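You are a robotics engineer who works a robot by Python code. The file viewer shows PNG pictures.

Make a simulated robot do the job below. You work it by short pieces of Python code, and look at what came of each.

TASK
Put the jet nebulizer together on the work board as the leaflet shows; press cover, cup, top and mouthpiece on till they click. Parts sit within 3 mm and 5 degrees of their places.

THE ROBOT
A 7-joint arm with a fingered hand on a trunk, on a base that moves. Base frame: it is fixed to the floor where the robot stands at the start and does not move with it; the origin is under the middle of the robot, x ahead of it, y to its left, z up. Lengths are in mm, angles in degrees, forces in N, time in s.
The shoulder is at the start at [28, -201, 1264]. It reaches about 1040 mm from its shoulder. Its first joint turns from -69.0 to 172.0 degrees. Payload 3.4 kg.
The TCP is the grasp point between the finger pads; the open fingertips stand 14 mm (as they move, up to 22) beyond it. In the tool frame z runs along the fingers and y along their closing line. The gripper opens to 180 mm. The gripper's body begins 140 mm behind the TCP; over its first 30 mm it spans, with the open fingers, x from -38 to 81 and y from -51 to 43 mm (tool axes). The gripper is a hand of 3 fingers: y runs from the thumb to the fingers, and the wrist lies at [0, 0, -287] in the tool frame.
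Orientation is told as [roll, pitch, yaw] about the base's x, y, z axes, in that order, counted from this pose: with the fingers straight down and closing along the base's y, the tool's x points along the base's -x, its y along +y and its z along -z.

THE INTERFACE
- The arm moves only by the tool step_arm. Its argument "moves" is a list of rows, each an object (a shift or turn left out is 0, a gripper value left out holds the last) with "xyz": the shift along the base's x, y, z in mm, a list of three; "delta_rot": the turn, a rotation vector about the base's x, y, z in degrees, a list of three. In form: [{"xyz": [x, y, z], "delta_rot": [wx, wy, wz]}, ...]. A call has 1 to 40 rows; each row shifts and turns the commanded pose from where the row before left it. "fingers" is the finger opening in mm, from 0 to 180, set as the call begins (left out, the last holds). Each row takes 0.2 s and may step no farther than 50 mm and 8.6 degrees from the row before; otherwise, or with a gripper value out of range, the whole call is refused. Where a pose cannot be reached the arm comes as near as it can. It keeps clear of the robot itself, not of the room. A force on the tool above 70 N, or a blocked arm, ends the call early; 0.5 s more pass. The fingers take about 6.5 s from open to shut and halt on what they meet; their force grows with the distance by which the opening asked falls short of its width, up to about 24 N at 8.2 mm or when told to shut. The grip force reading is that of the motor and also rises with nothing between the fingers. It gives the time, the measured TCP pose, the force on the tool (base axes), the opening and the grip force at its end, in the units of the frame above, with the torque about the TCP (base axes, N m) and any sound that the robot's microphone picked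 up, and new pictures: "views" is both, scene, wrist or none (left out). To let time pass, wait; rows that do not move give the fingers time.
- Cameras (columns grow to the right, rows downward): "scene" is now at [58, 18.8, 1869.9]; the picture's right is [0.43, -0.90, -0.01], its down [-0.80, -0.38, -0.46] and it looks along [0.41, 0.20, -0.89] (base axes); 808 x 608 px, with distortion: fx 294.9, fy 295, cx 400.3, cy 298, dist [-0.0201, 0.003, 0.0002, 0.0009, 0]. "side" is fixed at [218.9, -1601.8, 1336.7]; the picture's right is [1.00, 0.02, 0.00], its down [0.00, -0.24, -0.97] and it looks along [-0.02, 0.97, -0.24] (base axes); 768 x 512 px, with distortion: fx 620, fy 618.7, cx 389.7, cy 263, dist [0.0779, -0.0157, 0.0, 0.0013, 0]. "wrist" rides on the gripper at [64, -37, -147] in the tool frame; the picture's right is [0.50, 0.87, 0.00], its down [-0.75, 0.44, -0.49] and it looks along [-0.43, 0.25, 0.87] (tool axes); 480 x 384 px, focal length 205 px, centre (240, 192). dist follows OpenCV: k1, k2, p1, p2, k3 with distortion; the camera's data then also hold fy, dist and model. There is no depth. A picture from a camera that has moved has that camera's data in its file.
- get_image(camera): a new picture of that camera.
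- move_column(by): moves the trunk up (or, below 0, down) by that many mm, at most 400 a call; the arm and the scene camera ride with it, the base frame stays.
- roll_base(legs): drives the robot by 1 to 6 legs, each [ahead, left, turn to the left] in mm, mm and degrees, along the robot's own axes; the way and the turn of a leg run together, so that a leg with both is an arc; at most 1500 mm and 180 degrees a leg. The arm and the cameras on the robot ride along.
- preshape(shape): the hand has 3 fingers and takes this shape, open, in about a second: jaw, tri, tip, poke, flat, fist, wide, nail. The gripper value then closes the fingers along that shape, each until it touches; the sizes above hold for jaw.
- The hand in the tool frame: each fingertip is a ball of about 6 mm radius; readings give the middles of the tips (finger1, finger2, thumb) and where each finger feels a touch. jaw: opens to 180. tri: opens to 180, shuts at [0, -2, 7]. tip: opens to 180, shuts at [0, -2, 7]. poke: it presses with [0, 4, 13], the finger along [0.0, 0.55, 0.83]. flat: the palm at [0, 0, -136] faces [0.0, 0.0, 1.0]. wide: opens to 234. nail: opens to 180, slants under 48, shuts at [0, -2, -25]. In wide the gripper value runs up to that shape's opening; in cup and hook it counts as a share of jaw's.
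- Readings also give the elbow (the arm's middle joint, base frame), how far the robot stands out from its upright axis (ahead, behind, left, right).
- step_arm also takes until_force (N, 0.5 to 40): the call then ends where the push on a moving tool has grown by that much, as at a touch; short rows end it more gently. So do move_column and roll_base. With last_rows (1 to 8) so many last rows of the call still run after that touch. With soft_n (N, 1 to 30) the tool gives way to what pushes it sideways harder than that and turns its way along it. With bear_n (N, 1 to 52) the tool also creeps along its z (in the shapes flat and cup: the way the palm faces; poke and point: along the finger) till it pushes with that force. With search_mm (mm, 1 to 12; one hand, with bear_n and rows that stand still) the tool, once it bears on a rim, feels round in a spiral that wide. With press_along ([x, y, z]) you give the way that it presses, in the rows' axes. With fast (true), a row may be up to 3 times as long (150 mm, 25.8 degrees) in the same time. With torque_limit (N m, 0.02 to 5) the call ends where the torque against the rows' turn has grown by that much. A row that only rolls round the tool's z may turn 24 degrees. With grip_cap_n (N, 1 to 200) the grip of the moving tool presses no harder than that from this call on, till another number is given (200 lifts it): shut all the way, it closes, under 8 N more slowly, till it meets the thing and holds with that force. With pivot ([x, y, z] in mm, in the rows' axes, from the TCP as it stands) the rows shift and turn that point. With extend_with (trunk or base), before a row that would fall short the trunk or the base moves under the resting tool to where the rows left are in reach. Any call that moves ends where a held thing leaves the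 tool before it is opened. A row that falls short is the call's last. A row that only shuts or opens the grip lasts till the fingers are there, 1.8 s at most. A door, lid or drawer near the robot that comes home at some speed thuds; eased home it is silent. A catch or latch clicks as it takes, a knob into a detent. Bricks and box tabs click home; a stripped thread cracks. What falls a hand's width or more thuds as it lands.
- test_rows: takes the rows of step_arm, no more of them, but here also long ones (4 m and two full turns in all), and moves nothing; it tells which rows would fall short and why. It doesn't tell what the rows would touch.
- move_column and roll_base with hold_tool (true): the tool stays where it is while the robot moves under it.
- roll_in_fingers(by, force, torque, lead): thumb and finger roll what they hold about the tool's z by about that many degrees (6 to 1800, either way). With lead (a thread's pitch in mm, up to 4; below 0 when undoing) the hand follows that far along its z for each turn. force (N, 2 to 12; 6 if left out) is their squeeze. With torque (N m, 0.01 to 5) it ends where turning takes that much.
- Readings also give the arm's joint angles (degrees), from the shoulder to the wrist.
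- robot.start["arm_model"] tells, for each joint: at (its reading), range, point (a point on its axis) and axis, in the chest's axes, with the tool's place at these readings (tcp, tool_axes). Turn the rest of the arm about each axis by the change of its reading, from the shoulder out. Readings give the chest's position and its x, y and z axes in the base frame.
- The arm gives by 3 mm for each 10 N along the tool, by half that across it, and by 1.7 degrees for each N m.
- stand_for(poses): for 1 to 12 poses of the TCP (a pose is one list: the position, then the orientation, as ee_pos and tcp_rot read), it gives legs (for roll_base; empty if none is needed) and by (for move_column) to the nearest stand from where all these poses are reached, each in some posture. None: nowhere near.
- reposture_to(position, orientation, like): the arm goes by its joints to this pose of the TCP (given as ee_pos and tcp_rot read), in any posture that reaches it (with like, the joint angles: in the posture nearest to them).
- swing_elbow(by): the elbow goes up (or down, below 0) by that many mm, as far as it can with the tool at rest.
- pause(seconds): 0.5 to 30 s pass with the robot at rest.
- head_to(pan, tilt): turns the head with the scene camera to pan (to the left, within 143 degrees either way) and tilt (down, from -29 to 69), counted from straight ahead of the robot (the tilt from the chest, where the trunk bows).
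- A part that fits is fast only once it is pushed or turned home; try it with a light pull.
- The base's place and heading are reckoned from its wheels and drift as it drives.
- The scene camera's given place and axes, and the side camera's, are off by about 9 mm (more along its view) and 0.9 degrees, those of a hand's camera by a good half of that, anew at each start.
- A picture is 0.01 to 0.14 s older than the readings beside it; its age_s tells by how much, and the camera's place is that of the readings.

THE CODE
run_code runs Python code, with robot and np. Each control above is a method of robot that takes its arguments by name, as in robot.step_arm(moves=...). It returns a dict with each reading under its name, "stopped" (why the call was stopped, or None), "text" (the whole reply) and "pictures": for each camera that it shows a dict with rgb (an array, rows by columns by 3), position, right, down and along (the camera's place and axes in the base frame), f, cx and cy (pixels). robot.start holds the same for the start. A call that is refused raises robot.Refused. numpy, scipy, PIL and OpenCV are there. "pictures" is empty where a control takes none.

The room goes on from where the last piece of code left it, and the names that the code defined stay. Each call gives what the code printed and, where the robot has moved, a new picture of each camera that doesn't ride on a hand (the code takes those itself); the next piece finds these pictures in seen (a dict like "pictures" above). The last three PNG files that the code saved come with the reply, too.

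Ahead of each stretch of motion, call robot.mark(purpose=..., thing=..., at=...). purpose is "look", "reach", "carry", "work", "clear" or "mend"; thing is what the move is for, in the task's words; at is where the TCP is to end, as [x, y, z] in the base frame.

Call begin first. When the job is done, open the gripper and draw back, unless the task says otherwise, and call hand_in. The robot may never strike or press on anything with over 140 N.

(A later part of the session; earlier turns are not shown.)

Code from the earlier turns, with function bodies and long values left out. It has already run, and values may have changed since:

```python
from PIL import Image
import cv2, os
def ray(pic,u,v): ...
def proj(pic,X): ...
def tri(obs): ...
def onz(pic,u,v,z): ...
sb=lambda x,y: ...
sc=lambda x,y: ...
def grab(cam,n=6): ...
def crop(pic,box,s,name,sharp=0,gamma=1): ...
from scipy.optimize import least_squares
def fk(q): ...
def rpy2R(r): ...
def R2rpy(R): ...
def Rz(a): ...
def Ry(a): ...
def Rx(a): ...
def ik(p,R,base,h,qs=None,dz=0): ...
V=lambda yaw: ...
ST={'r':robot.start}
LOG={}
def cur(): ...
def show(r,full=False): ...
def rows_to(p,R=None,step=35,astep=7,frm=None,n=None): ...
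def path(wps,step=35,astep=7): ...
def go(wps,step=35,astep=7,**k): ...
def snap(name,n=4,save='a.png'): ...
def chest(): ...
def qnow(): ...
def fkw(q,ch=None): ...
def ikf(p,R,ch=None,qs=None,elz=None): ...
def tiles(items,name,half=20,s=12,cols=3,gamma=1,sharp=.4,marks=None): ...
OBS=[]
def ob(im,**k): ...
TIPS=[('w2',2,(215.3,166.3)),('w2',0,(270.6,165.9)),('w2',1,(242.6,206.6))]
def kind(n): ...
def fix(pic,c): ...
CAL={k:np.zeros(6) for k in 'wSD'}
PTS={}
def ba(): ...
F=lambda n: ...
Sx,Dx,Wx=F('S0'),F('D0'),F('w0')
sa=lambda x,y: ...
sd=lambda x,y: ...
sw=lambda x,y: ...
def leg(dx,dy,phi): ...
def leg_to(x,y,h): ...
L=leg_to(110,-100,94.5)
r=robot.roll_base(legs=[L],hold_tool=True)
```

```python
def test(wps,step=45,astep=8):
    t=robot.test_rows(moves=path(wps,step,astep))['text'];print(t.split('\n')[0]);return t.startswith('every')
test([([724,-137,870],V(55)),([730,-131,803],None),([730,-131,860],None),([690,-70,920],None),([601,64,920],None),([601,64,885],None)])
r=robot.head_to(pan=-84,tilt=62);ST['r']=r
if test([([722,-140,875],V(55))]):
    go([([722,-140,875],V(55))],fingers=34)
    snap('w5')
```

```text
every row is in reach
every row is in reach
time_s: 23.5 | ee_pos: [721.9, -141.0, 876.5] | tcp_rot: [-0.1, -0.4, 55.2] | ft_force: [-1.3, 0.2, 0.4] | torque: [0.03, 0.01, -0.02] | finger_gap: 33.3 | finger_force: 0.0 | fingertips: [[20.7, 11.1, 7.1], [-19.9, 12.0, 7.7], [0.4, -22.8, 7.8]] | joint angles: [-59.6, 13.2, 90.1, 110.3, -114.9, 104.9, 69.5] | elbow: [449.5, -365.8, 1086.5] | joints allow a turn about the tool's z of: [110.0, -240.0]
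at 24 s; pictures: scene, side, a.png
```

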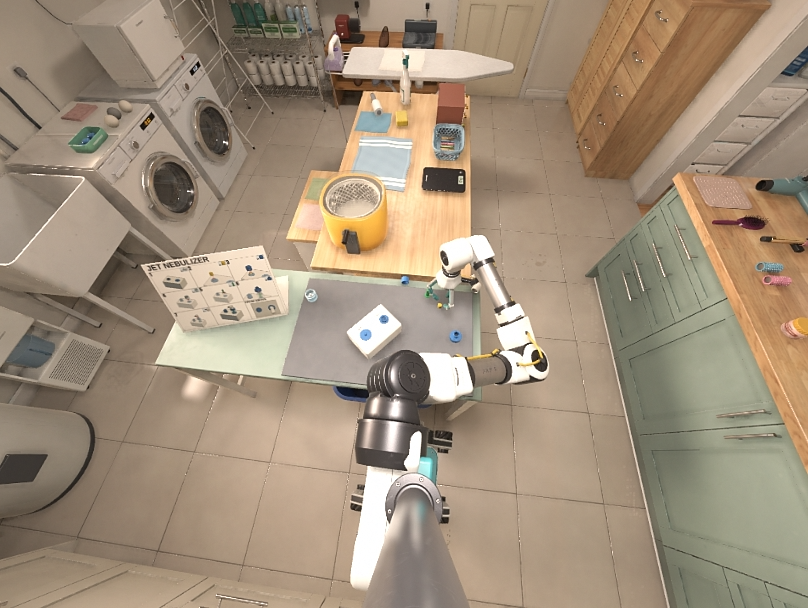

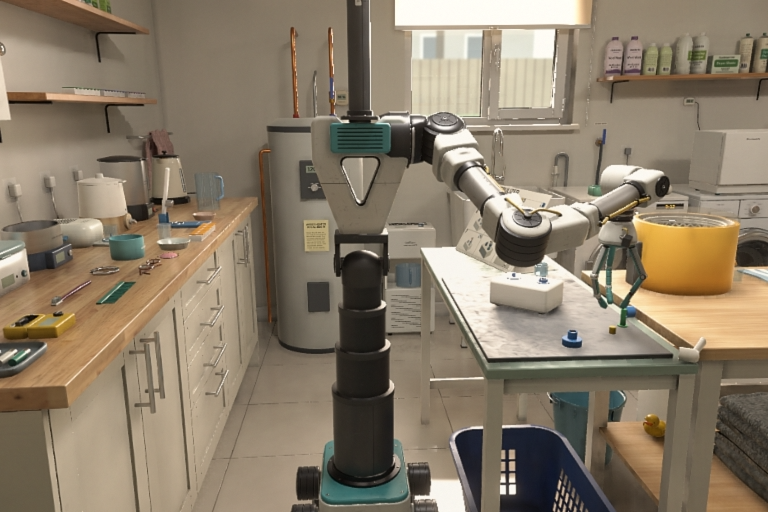

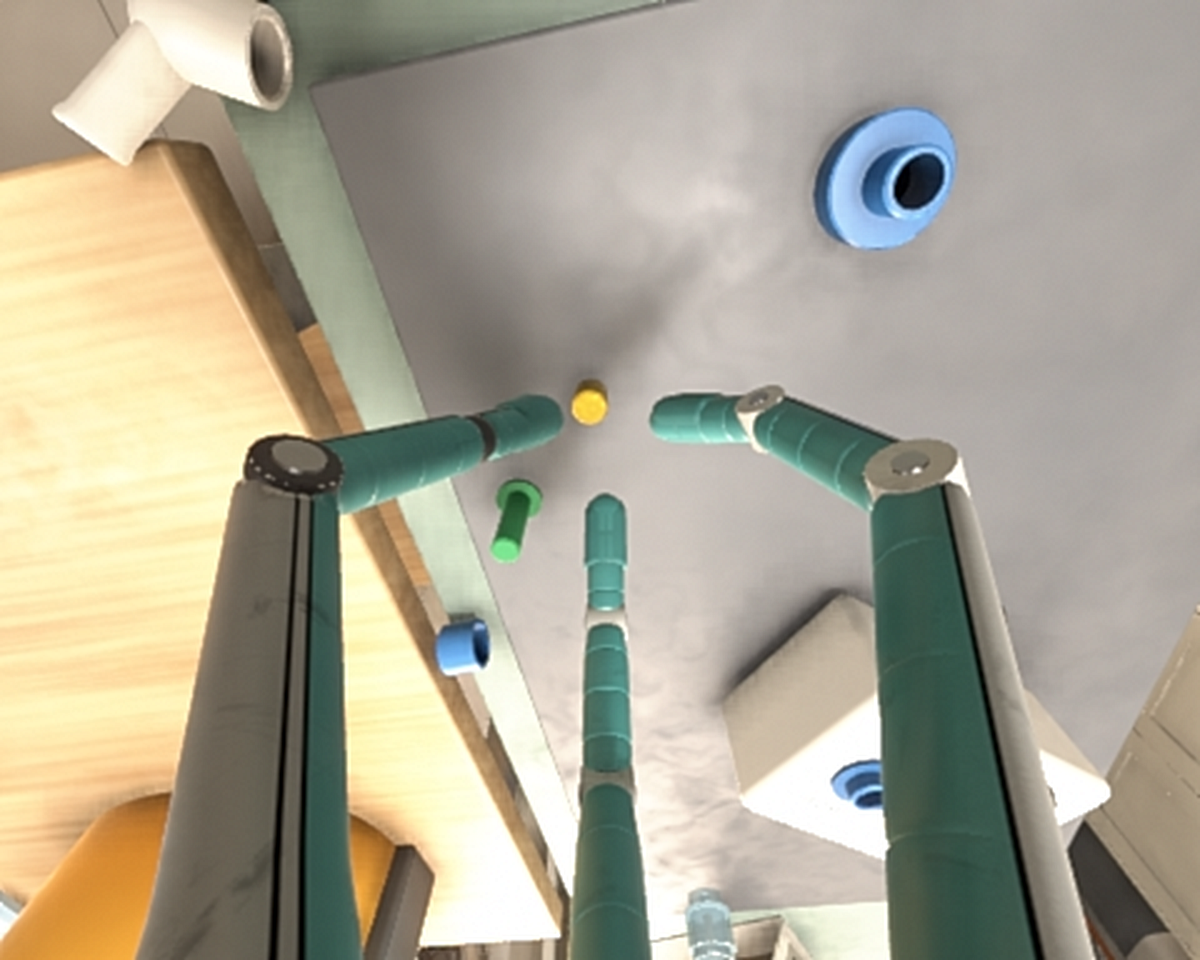

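```python
def ftiles(im,names,name,half=16,s=12,cols=4,**k):
    tiles([(F(im),PTS[n]) for n in names],name,half=half,s=s,cols=cols,**k)
ftiles('w4',['outlet','filt','baf','collar','covo','mo','matBR','matFR'],'a.png')
ftiles('w5',['outlet','filt','baf','collar','covo','mo','matBR'],'b.png')
```

```text
at 24 s; pictures: a.png, b.png
```

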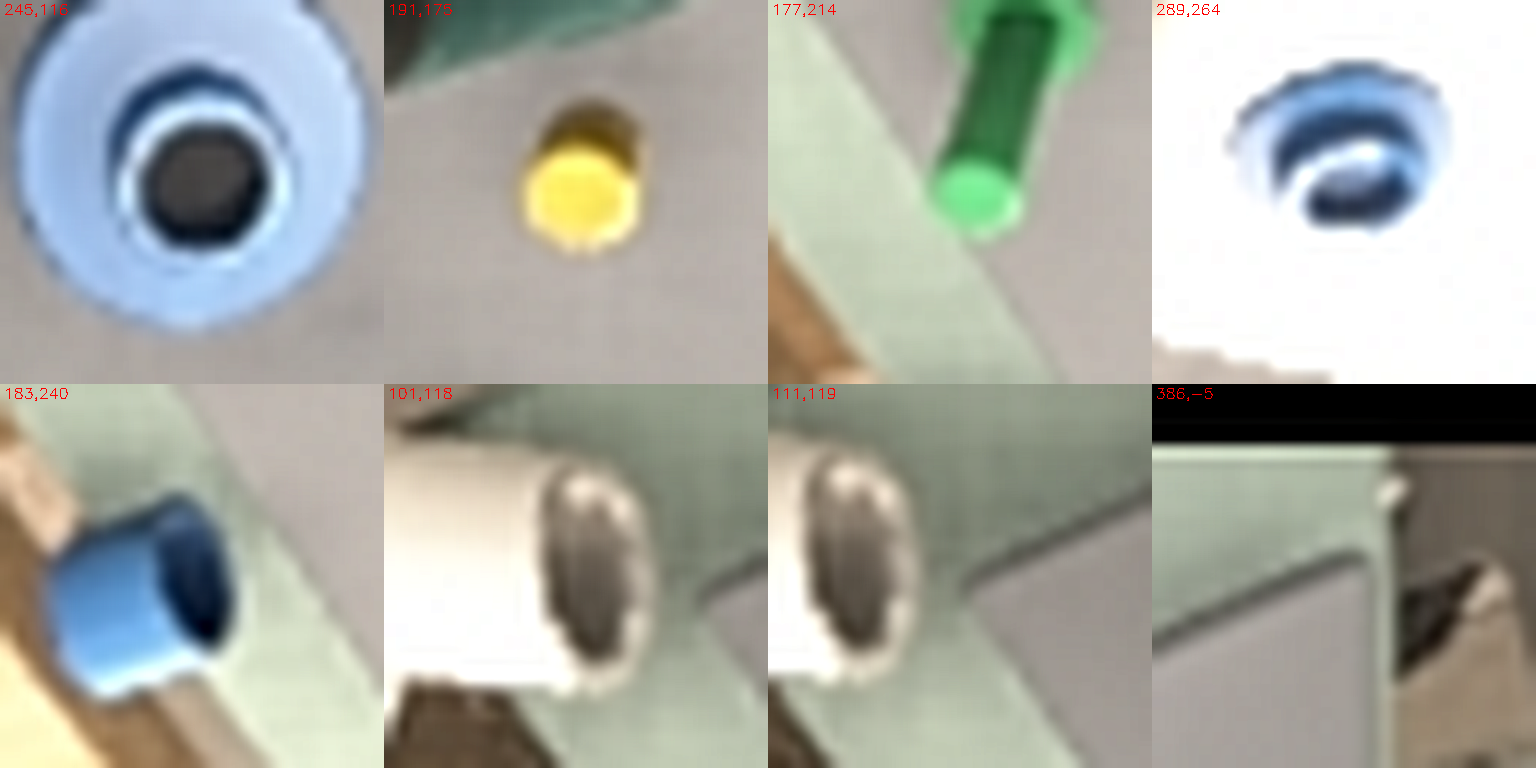

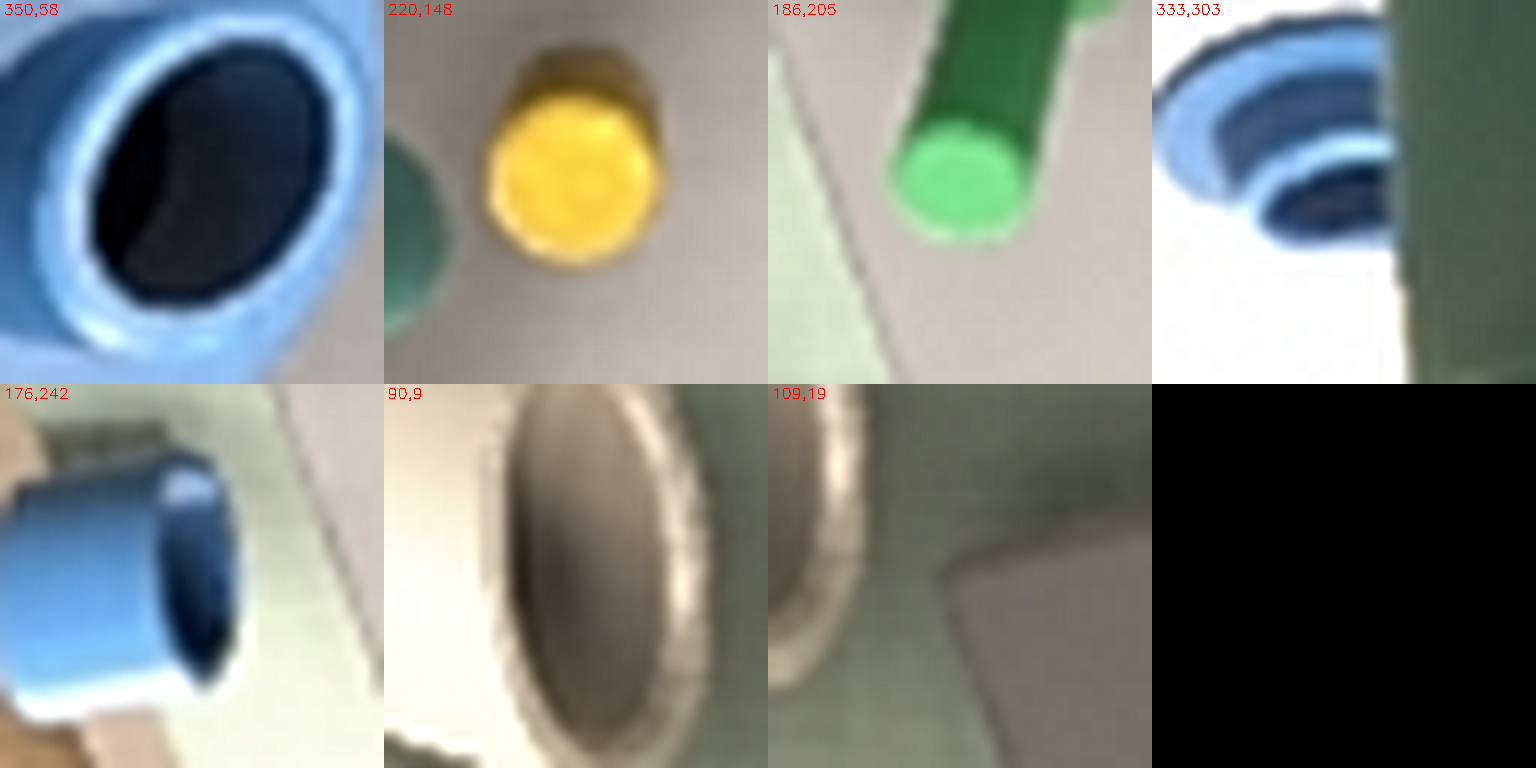

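```python
def T(x0,y0,x,y,w=384,s=12): return (x0+(x%w)/s,y0+(y%w)/s)
ob('w4',outlet=T(245,116,205,186),filt=T(191,176,582,199),baf=T(177,214,978,199),collar=T(289,264,1356,191),covo=T(183,240,193,577),mo=T(101,118,594,575),matBR=T(111,119,966,594),matFR=T(386,-5,1368,563))
ob('w5',outlet=T(350,58,212,175),filt=T(220,148,573,179),baf=T(186,205,961,183),covo=T(176,242,195,572),mo=T(90,9,588,558),matBR=T(109,19,947,574))
GRP={'w0':'g0','w1':'g0','w2':'g0','S0':'g0','D0':'g0'};IMC={};GC={}
def drift(pic,g):
    q=dict(pic);R=Rz(g[2]);c=np.array([650,-50,0.])
    q['position']=R@(np.array(pic['position'])-c)+c+[g[0],g[1],0]
    for k in('right','down','along'):q[k]=R@pic[k]
    return q
def F(n,CAL_=None,GC_=None,IMC_=None):
    C=CAL_ or CAL;G=GC_ or GC;I=IMC_ or IMC
    q=fix(LOG[n],C[kind(n)]+I.get(n,np.zeros(6)))
    return drift(q,G[GRP[n]]) if n in GRP and GRP[n] in G else q
def ba(verbose=True):
    names=sorted({o[1] for o in OBS if sum(p[1]==o[1] for p in OBS)>1})
    O=[o for o in OBS if o[1] in names]
    X0=[tri([(F(i),*uv) for i,m,uv in O if m==n])[0] for n in names]
    ims=sorted({o[0] for o in O});gs=sorted(set(GRP.values()))
    def un(x):
        C={k:x[6*i:6*i+6] for i,k in enumerate('wSD')};k=18
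        G={g:x[k+3*i:k+3*i+3] for i,g in enumerate(gs)};k+=3*len(gs)
        I={g:x[k+6*i:k+6*i+6] for i,g in enumerate(ims)};k+=6*len(ims)
        return C,G,I,dict(zip(names,x[k:].reshape(-1,3)))
    def f(x):
        C,G,I,X=un(x)
        FF={i:F(i,C,G,I) for i in ims}
        r=[(proj(FF[i],X[n])[0]-uv)/(.3 if i[0]=='w' else .45) for i,n,uv in O]
        for i,k,uv in TIPS:
            p,R=LOG[i]['tcp'];r.append((proj(fix(LOG[i],C['w']),p+R@np.array(LOG[i]['r']['fingertips'][k]))[0]-uv)/.8)
        r+= [C['w']/[3,3,3,.4,.4,.4],C['S']/[6,6,9,.6,.6,.6],C['D']/[6,6,9,.6,.6,.6]]
        r+=[G[g]/[15,15,2] for g in gs]+[I[i]/[.4,.4,.4,.08,.08,.08] for i in ims]
        return np.concatenate(r)
    x0=np.r_[np.concatenate([CAL[k] for k in 'wSD']),np.concatenate([GC.get(g,np.zeros(3)) for g in gs]),np.zeros(6*len(ims)),np.ravel(X0)]
    s=least_squares(f,x0,loss='soft_l1',f_scale=2,x_scale='jac',max_nfev=15)
    C,G,I,X=un(s.x);CAL.update(C);GC.update(G);IMC.update(I);PTS.update(X)
    if verbose:
        for k,v in {**C,**G}.items(): print(k,np.round(v,2).tolist())
        for k,v in X.items(): print(k,v)
        print({k:np.round(v,2).tolist() for k,v in I.items()})
    print(np.sqrt(np.mean(s.fun[:2*len(O)]**2)),[(o[0],o[1],s.fun[2*i:2*i+2]) for i,o in enumerate(O+TIPS) if np.abs(s.fun[2*i:2*i+2]).max()>1.8])
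ba()
def circ(c,r,ax=(0,0,1),n=40):
    ax=np.array(ax,float);ax/=np.linalg.norm(ax);u=np.cross(ax,[.3,.5,.1]);u/=np.linalg.norm(u);v=np.cross(ax,u)
    t=np.linspace(0,2*np.pi,n,endpoint=False);return np.array(c)+r*(np.outer(np.cos(t),u)+np.outer(np.sin(t),v))
def tiles(items,name,half=20,s=12,cols=3,gamma=1,sharp=.4):
    out=[]
    for it in items:
        pic,c=it[0],np.array(it[1],float)
        if len(c)==3: c=proj(pic,c)[0]
        x0,y0=int(round(c[0]))-half,int(round(c[1]))-half
        a=crop(pic,(x0,y0,x0+2*half,y0+2*half),s,None,sharp,gamma).copy()
        if len(it)>2:
            for X in it[2]:
                for u,v in proj(pic,X):
                    if abs(u)<2e3 and abs(v)<2e3: cv2.circle(a,(int((u-x0)*s),int((v-y0)*s)),2,(255,0,0),-1)
        cv2.putText(a,f'{x0},{y0}',(3,16),0,.6,(255,0,0),2)
        out.append(a)
    cols=min(cols,len(out))
    while len(out)%cols: out.append(np.zeros_like(out[0]))
    Image.fromarray(np.vstack([np.hstack(out[i:i+cols]) for i in range(0,len(out),cols)])).save(name)
f=PTS['filt'];Z=np.array([0,0,1.])
m=[circ(f,8),circ(f-18*Z,8)]
tiles([(F(i),f,m) for i in ('w4','w5','D0')],'a.png',half=16,s=14)
```

```text
w [-3.06, -3.56, -1.09, 0.04, 0.19, -0.1]
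S [-2.72, -0.85, -2.61, -0.15, -0.98, -0.2]
D [-4.41, -1.95, -4.08, -0.26, -0.06, 0.68]
g0 [-1.24, -0.06, 0.06]
baf [772.9 -76.9 833.9]
collar [600.6  63.1 874.5]
covo [813.4  25.4 793.1]
estop [ 86.8 -51.8 404.8]
filt [ 730.  -131.5  804.2]
matBR [ 822.  -258.1  785.9]
matFR [ 404.  -294.8  786.7]
mo [ 830.9 -265.9  792.8]
outlet [ 611.4 -210.3  822.3]
{'D0': [-0.02, -0.01, -0.01, -0.0, -0.0, 0.01], 'S0': [-0.01, -0.0, -0.01, -0.0, -0.01, -0.0], 'w0': [0.09, 0.21, -0.13, -0.08, 0.11, 0.04], 'w1': [-0.05, -0.17, 0.05, 0.04, -0.03, -0.02], 'w2': [0.02, 0.1, -0.22, 0.01, 0.01, -0.02], 'w4': [-0.11, -0.29, 0.36, 0.04, -0.07, 0.02], 'w5': [0.09, 0.12, -0.03, -0.02, 0.01, -0.03]}
0.7526318327267454 [('w2', 'matBR', array([-1.9,  2.5])), ('w0', 'filt', array([0.5, 2. ])), ('w4', 'filt', array([-0.3, -3.4]))]
at 24 s; pictures: a.png
```

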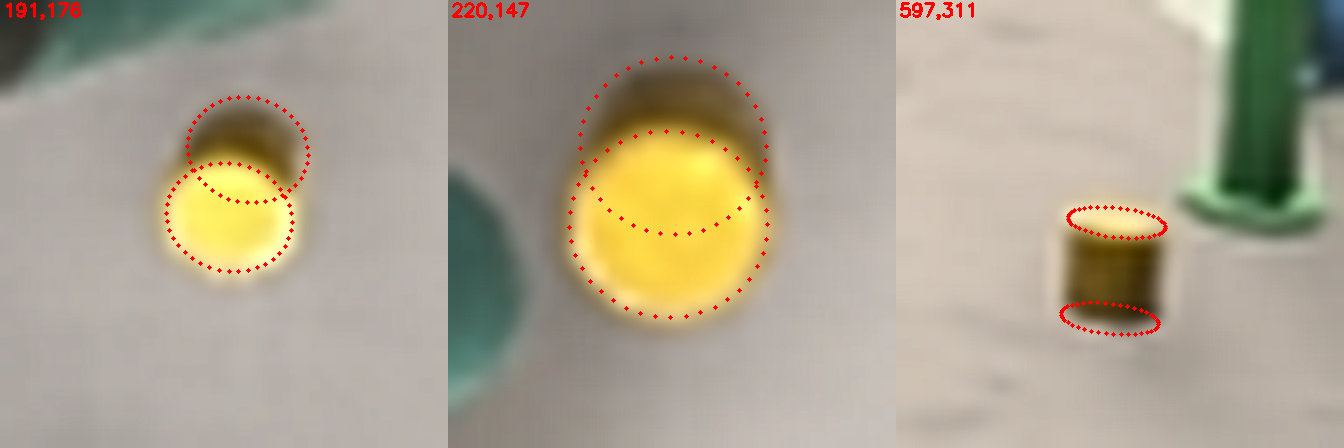

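```python
OBS[:]=[o for o in OBS if (o[0],o[1]) not in (('w4','filt'),('w2','matBR'))]
ob('w4',filt=T(191,178,582,199));ba(False);print(PTS['filt'])
go([([730,-131.5,835],V(55)),([730,-131.5,806.5],V(55),10)])
snap('w6',save=None)
f=PTS['filt'];p,R=cur()
tiles([(F('w6'),f,[circ(f,8),p+np.array(ST['r']['fingertips'])@R.T,[p+R@[0,0,p[2]-f[2]]]])],'a.png',half=40,s=10)
crop(LOG['w6'],(0,0,480,384),2.5,'b.png',.3)
```

```text
1.1397458313916204 [('w0', 'filt', array([0.5, 1.9])), ('w4', 'filt', array([ -0.3, -10.1]))]
[ 729.9 -131.5  804.1]
time_s: 25.0 | ee_pos: [730.3, -129.3, 806.4] | tcp_rot: [-0.1, 0.2, 55.3] | ft_force: [0.6, -0.4, 2.3] | torque: [0.01, -0.02, -0.02] | finger_gap: 33.5 | finger_force: 0.0 | fingertips: [[20.7, 11.1, 7.1], [-19.9, 12.0, 7.7], [-0.1, -23.3, 7.1]] | touch: [-, [-20.1, 11.8, 13.8], [-1.7, -25.8, 15.3]] | joint angles: [-55.9, 13.3, 82.1, 105.4, -120.9, 98.4, 68.1] | elbow: [451.3, -353.9, 1060.6] | joints allow a turn about the tool's z of: [120.0, -240.0]
at 25 s; pictures: scene, side, a.png, b.png
```

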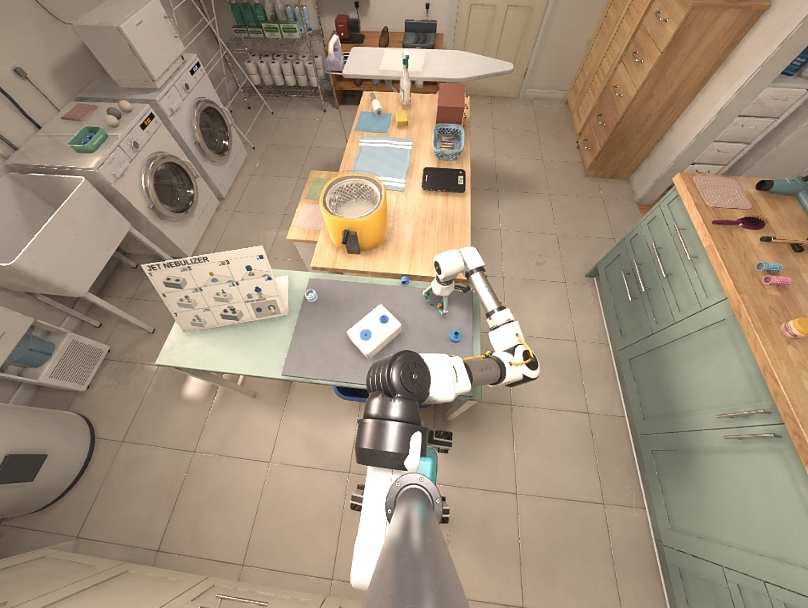

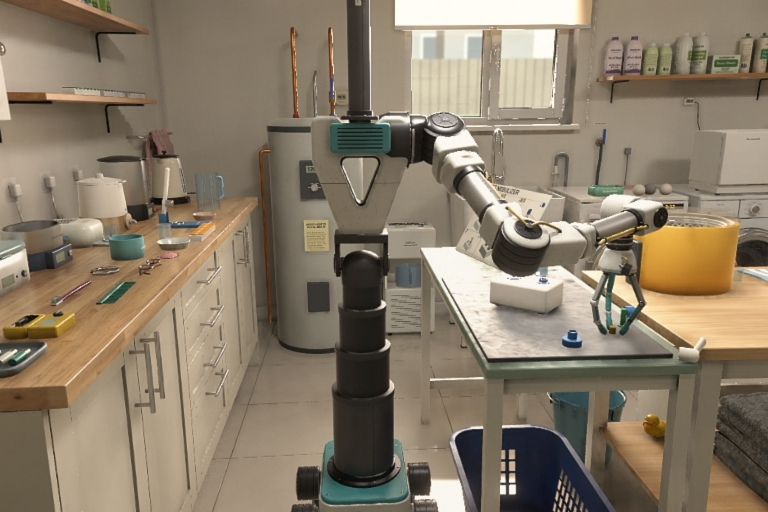

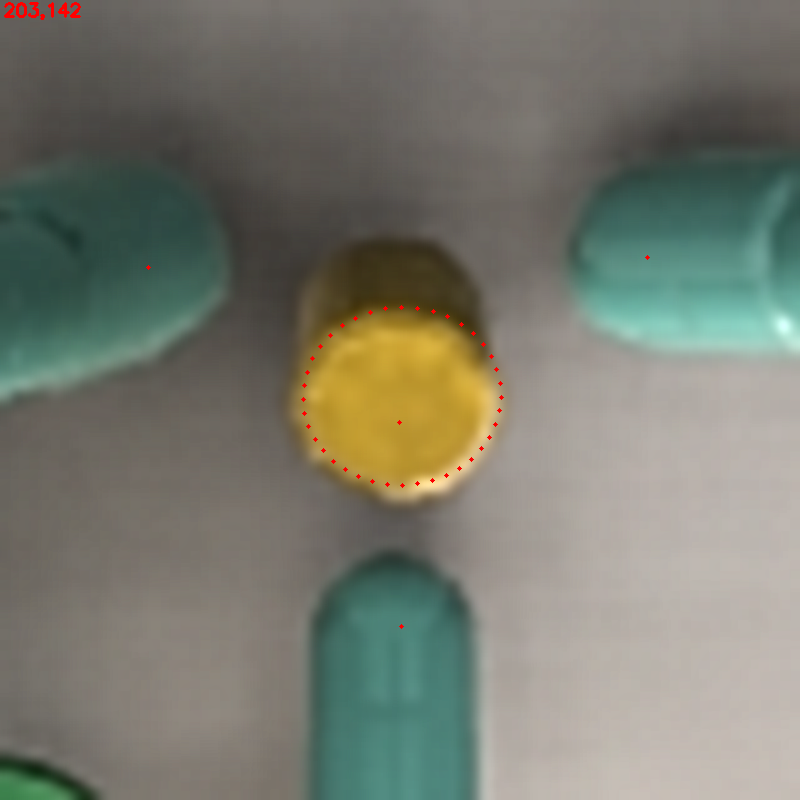

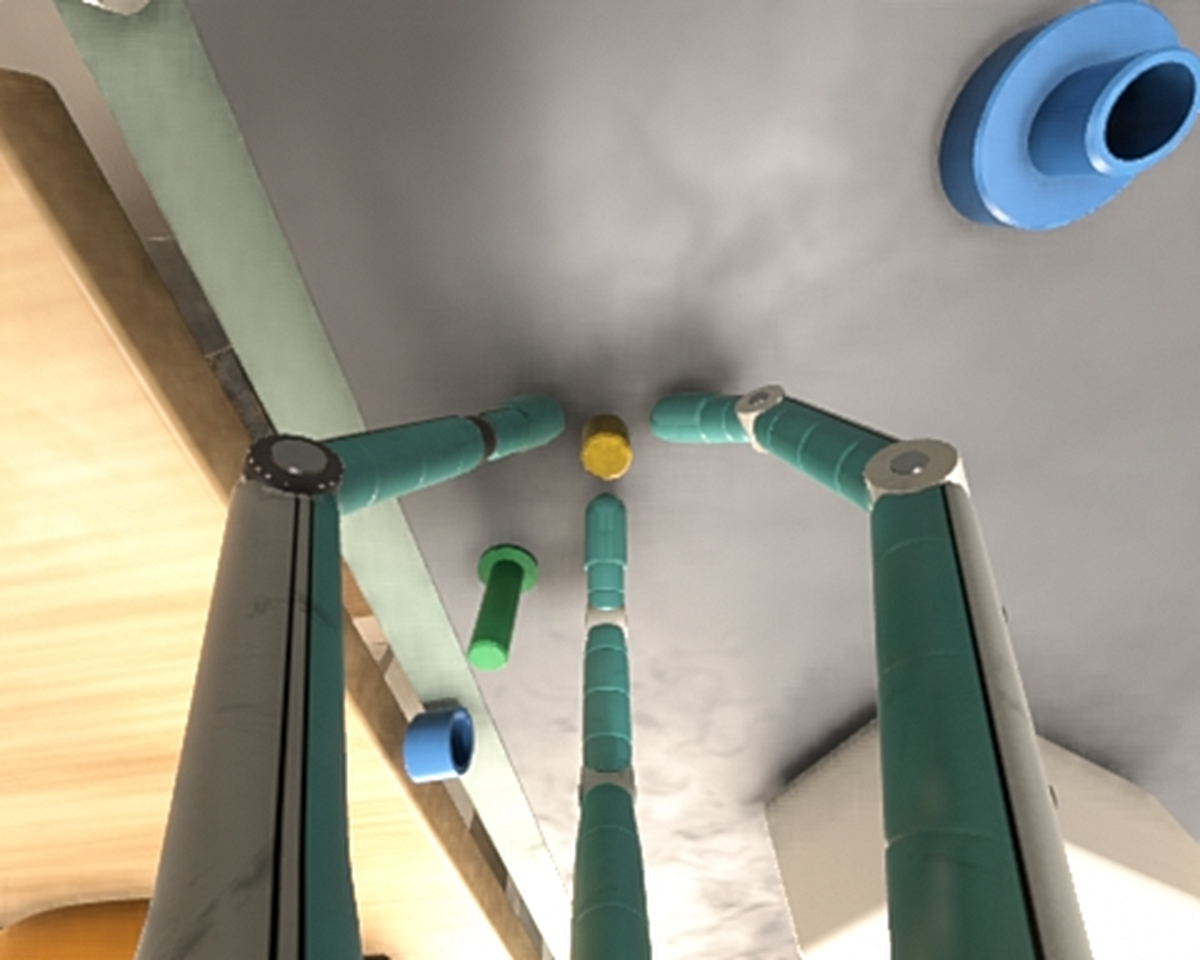

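```python
OBS[:]=[o for o in OBS if (o[0],o[1]) not in (('w4','filt'),)]
ob('w4',filt=T(191,176,582,199))
ORG={}
def ftiles(im,names,name,half=16,s=12,cols=4,**k):
    pic=F(im)
    for i,n in enumerate(names):
        c=proj(pic,PTS[n])[0];ORG[im,n]=(int(round(c[0]))-half,int(round(c[1]))-half,2*half*s,s)
    tiles([(pic,PTS[n]) for n in names],name,half=half,s=s,cols=cols,**k)
def pick(im,**k):
    for n,(x,y) in k.items():
        x0,y0,w,s=ORG[im,n];OBS[:]=[o for o in OBS if (o[0],o[1])!=(im,n)];ob(im,**{n:T(x0,y0,x,y,w,s)})
ftiles('w6',['outlet','filt','baf','covo'],'a.png',half=24,s=8)
its=[]
for im in ('w0','w1'):
    p,R=LOG[im]['tcp'];pic=fix(LOG[im],CAL['w'])
    for t in LOG[im]['r']['fingertips']:
        X=p+R@t;its.append((pic,X,[[X],circ(X,6,X-pic['position'])]))
tiles(its,'b.png',half=18,s=12)
LOG['D6']=grab('side',6);p,R=cur()
tiles([(F('D6'),PTS['filt'],[p+np.array(ST['r']['fingertips'])@R.T])],'c.png',half=30,s=14)
```

```text
at 25 s; pictures: a.png, b.png, c.png
```

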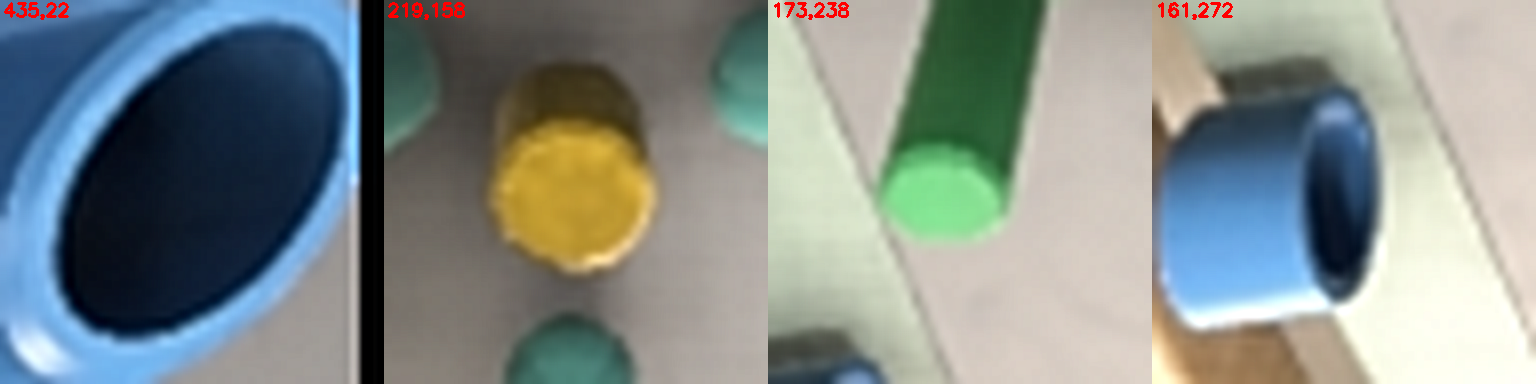

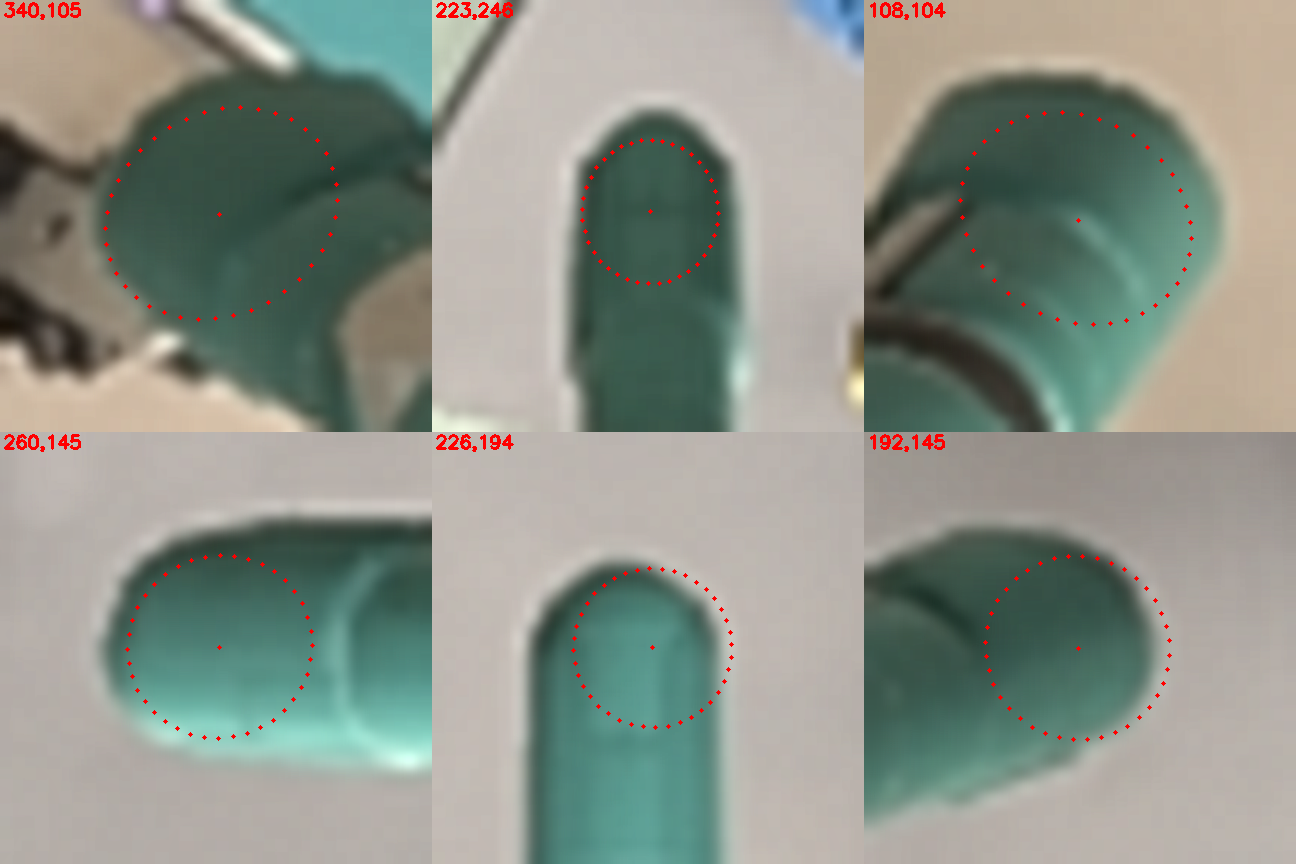

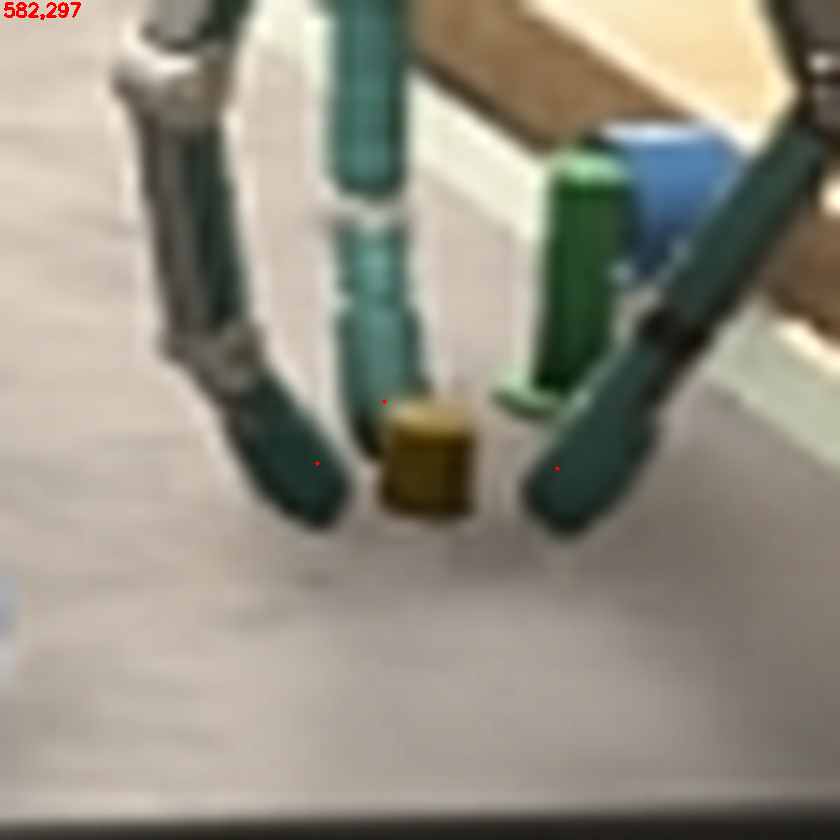

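```python
pick('w6',outlet=(200,181),filt=(572,194),baf=(944,194),covo=(1338,196))
TIPS+= [('w0',0,(340+228/12,105+200/12)),('w0',1,(223+224/12,246+190/12)),('w0',2,(108+230/12,104+202/12)),('w6',0,(203+64.8,142+25.4)),('w6',1,(203+39.3,142+62.2)),('w6',2,(203+15.2,142+26.0))]
EXTRA=[lambda X:np.array([(X['matBR'][2]-791.5)/.4,(X['matFR'][2]-791.5)/1,(X['filt'][2]-807.5)/.5])]
import inspect
def ba(verbose=True):
    names=sorted({o[1] for o in OBS if sum(p[1]==o[1] for p in OBS)>1})
    O=[o for o in OBS if o[1] in names]
    X0=[tri([(F(i),*uv) for i,m,uv in O if m==n])[0] for n in names]
    ims=sorted({o[0] for o in O});gs=sorted(set(GRP.values()))
    def un(x):
        C={k:x[6*i:6*i+6] for i,k in enumerate('wSD')};k=18
        G={g:x[k+3*i:k+3*i+3] for i,g in enumerate(gs)};k+=3*len(gs)
        I={g:x[k+6*i:k+6*i+6] for i,g in enumerate(ims)};k+=6*len(ims)
        return C,G,I,dict(zip(names,x[k:].reshape(-1,3)))
    def f(x):
        C,G,I,X=un(x)
        FF={i:F(i,C,G,I) for i in ims}
        r=[(proj(FF[i],X[n])[0]-uv)/(.3 if i[0]=='w' else .45) for i,n,uv in O]
        for i,k,uv in TIPS:
            p,R=LOG[i]['tcp'];r.append((proj(fix(LOG[i],C['w']),p+R@np.array(LOG[i]['r']['fingertips'][k]))[0]-uv)/1.2)
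        r+= [C['w']/[3,3,3,.4,.4,.4],C['S']/[6,6,9,.6,.6,.6],C['D']/[6,6,9,.6,.6,.6]]
        r+=[G[g]/[15,15,2] for g in gs]+[I[i]/[.4,.4,.4,.08,.08,.08] for i in ims]+[e(X) for e in EXTRA]
        return np.concatenate(r)
    x0=np.r_[np.concatenate([CAL[k] for k in 'wSD']),np.concatenate([GC.get(g,np.zeros(3)) for g in gs]),np.zeros(6*len(ims)),np.ravel(X0)]
    s=least_squares(f,x0,loss='soft_l1',f_scale=3,x_scale='jac',max_nfev=15)
    C,G,I,X=un(s.x);CAL.update(C);GC.update(G);IMC.update(I);PTS.update(X)
    if verbose:
        for k,v in {**C,**G}.items(): print(k,np.round(v,2).tolist())
        for k,v in X.items(): print(k,v)
    print(np.sqrt(np.mean(s.fun[:2*len(O)]**2)),[(o[0],o[1],s.fun[2*i:2*i+2]) for i,o in enumerate(O+TIPS) if np.abs(s.fun[2*i:2*i+2]).max()>1.8])
ba()
f=PTS['filt']
go([([f[0],f[1],811],V(55))])
r=robot.step_arm(moves=[{}],fingers=0,grip_cap_n=5);show(r)
```

```text
w [-2.9, -2.66, -2.84, 0.03, 0.13, -0.16]
S [-2.42, -0.88, -1.15, -0.12, -0.89, -0.25]
D [-2.97, -4.77, 0.28, -0.3, -0.07, 0.55]
g0 [-0.43, 0.16, 0.01]
baf [773.  -77.8 837.3]
collar [601.3  61.9 877.4]
covo [813.4  24.  796.8]
estop [ 89.9 -52.8 408.7]
filt [ 730.2 -132.   807.6]
matBR [ 821.4 -258.1  791.3]
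matFR [ 405.6 -294.7  790.1]
mo [ 830.8 -266.1  796.4]
outlet [ 612.1 -210.6  825.5]
0.675327256901316 [('w4', 'filt', array([-0.3, -3.3]))]
time_s: 25.7 | ee_pos: [729.2, -132.8, 811.0] | tcp_rot: [-0.1, 0.2, 54.6] | ft_force: [0.6, 0.6, 0.2] | torque: [0.01, 0.0, -0.02] | finger_gap: 33.5 | finger_force: 0.0 | fingertips: [[20.7, 11.1, 7.1], [-19.9, 12.0, 7.7], [-0.1, -23.0, 8.4]] | joint angles: [-56.2, 13.3, 82.6, 105.5, -120.6, 98.7, 68.5] | elbow: [446.8, -354.6, 1062.6] | joints allow a turn about the tool's z of: [120.0, -240.0]
time_s: 27.4 | ee_pos: [729.2, -132.8, 811.1] | tcp_rot: [0.0, 0.2, 54.6] | ft_force: [-0.2, -0.7, 0.4] | mean force: [0.05, -0.05, -0.02] | torque: [0.02, 0.01, 0.02] | finger_gap: 10.6 | finger_force: 5.5 | fingertips: [[11.7, 6.3, 7.2], [-12.5, 7.3, 6.7], [-0.1, -9.5, 6.9]] | touch: [[8.0, 5.5, 7.6], [-7.4, 5.9, 7.7], [-0.2, -4.2, 7.1]] | joint angles: [-56.2, 13.3, 82.6, 105.5, -120.6, 98.7, 68.5] | elbow: [446.8, -354.6, 1062.6] | joints allow a turn about the tool's z of: [120.0, -240.0]
at 27 s; pictures: scene, side
```

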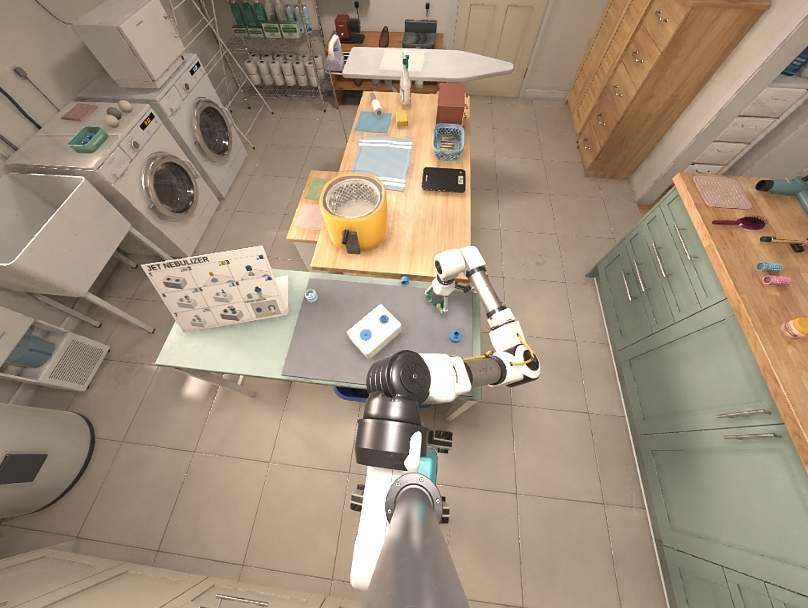

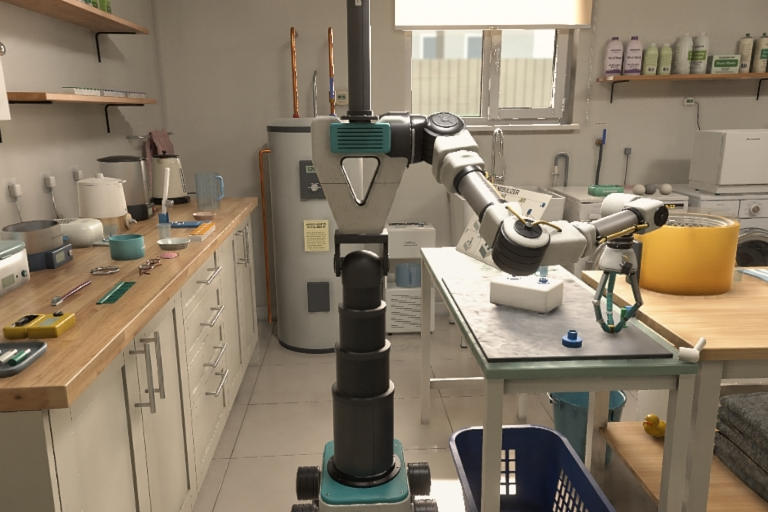

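```python
snap('w7',save=None)
robot.mark(purpose='carry',thing='filter',at=[603,60,892])
wp=[([727,-130,835],None,12),([700,-85,895],None,35),([622,36,925],V(55),40)]
if test(wp): go(wp)
snap('w8',save='b.png')
tiles([(F('w7'),[243,178]),(F('w8'),[243,178])],'a.png',half=30,s=12)
```

```text
every row is in reach
time_s: 29.8 | ee_pos: [642.5, 7.0, 916.0] | tcp_rot: [-0.1, -0.3, 55.0] | ft_force: [-0.1, 0.7, -0.3] | torque: [0.03, -0.01, -0.05] | finger_gap: 0.2 | finger_force: 2.5 | fingertips: [[5.4, 3.8, 7.7], [-6.5, 3.4, 8.2], [-0.2, -4.9, 8.0]] | joint angles: [-55.1, 27.3, 81.3, 125.8, -111.0, 112.4, 100.6] | elbow: [532.6, -312.3, 1078.5] | joints allow a turn about the tool's z of: [70.0, -270.0] | heard: thud | stopped in row 10: the held thing left the tool; the commanded pose is now the measured one
at 30 s; pictures: scene, side, b.png, a.png
```

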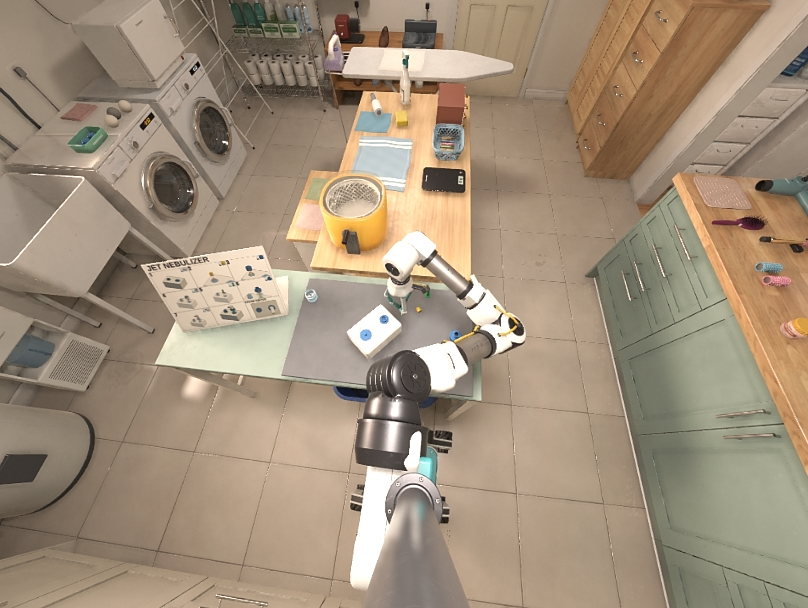

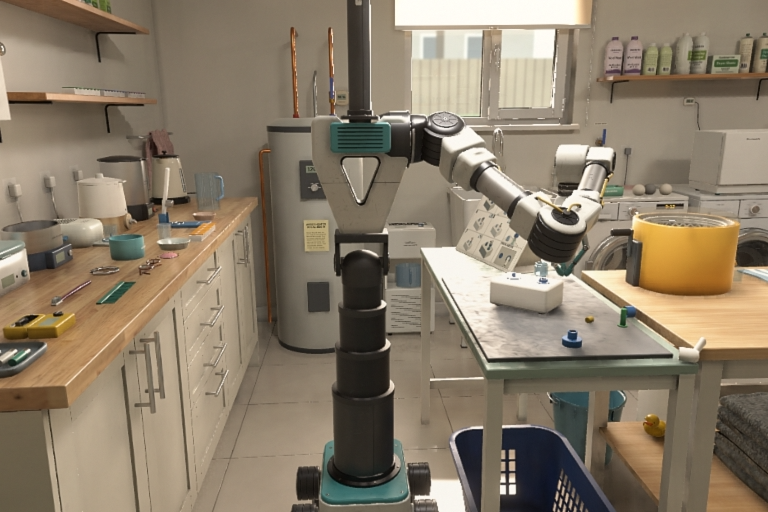

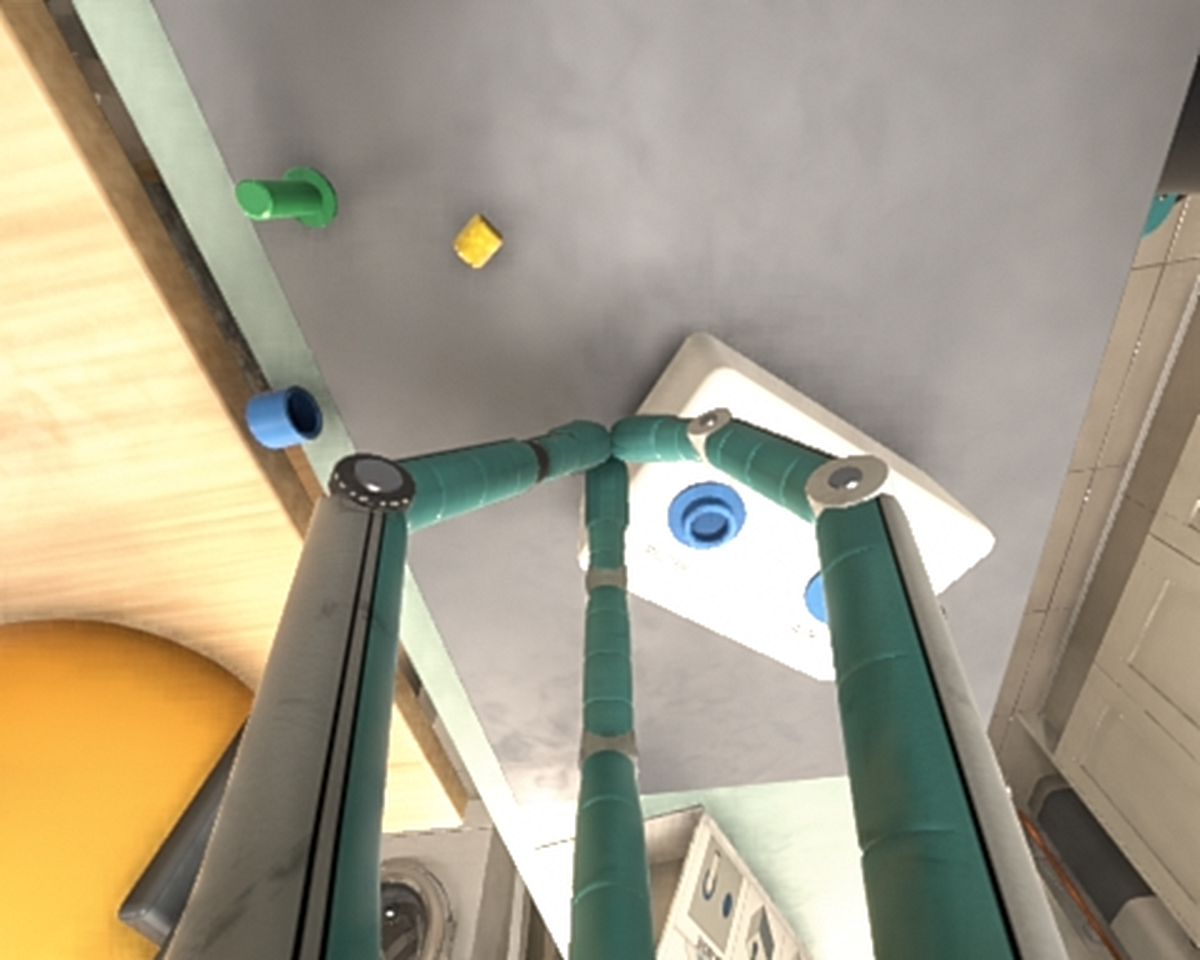

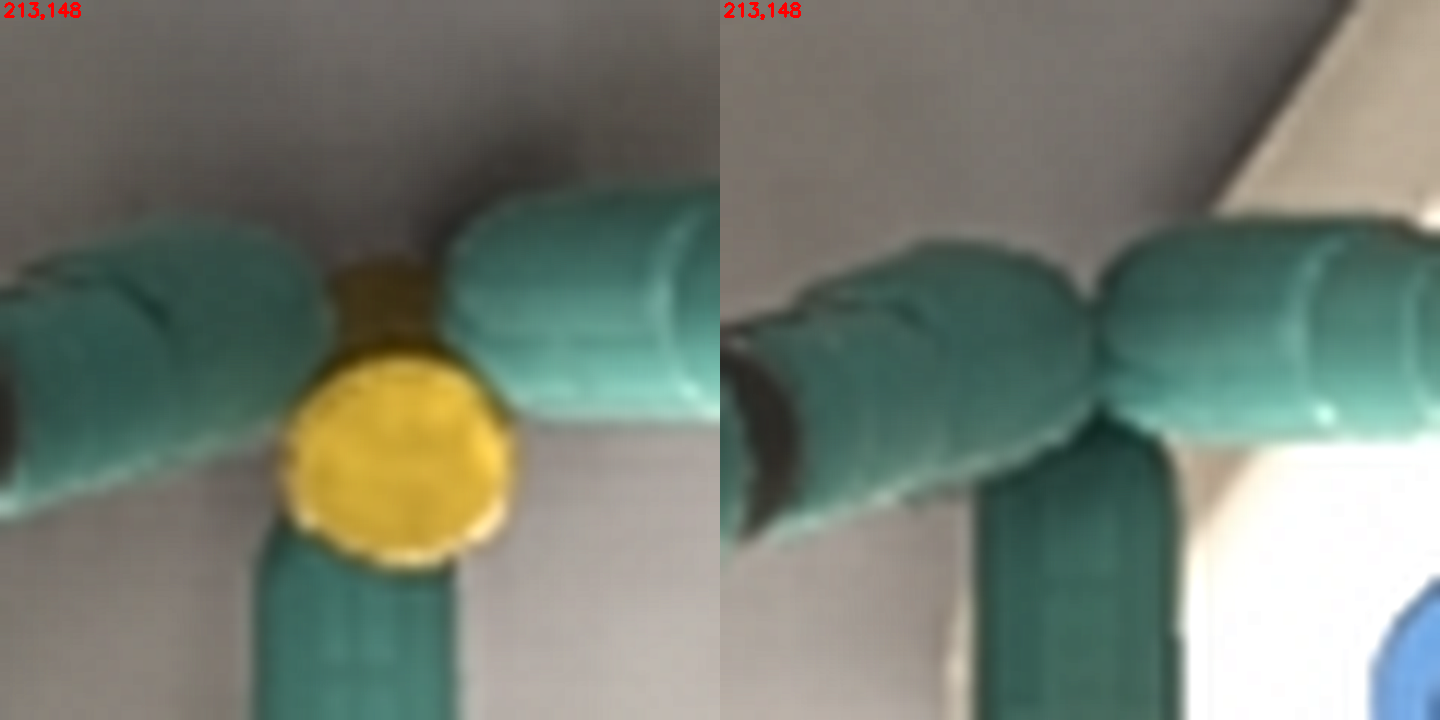

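```python
LOG['D8']=grab('side',8);LOG['S8']=grab('scene',8)
X=onz(F('w8'),478/2.5,241/2.5,799.5);print(X,onz(F('D8'),589,319,799.5))
tiles([(F('w8'),X),(F('D8'),X),(F('S8'),X)],'a.png',half=16,s=15)
ftiles('w8',['collar','baf','covo'],'b.png',half=25,s=10)
```

```text
[696.1 -53.6 799.5] [698.2 -48.6 799.5]
at 30 s; pictures: a.png, b.png
```

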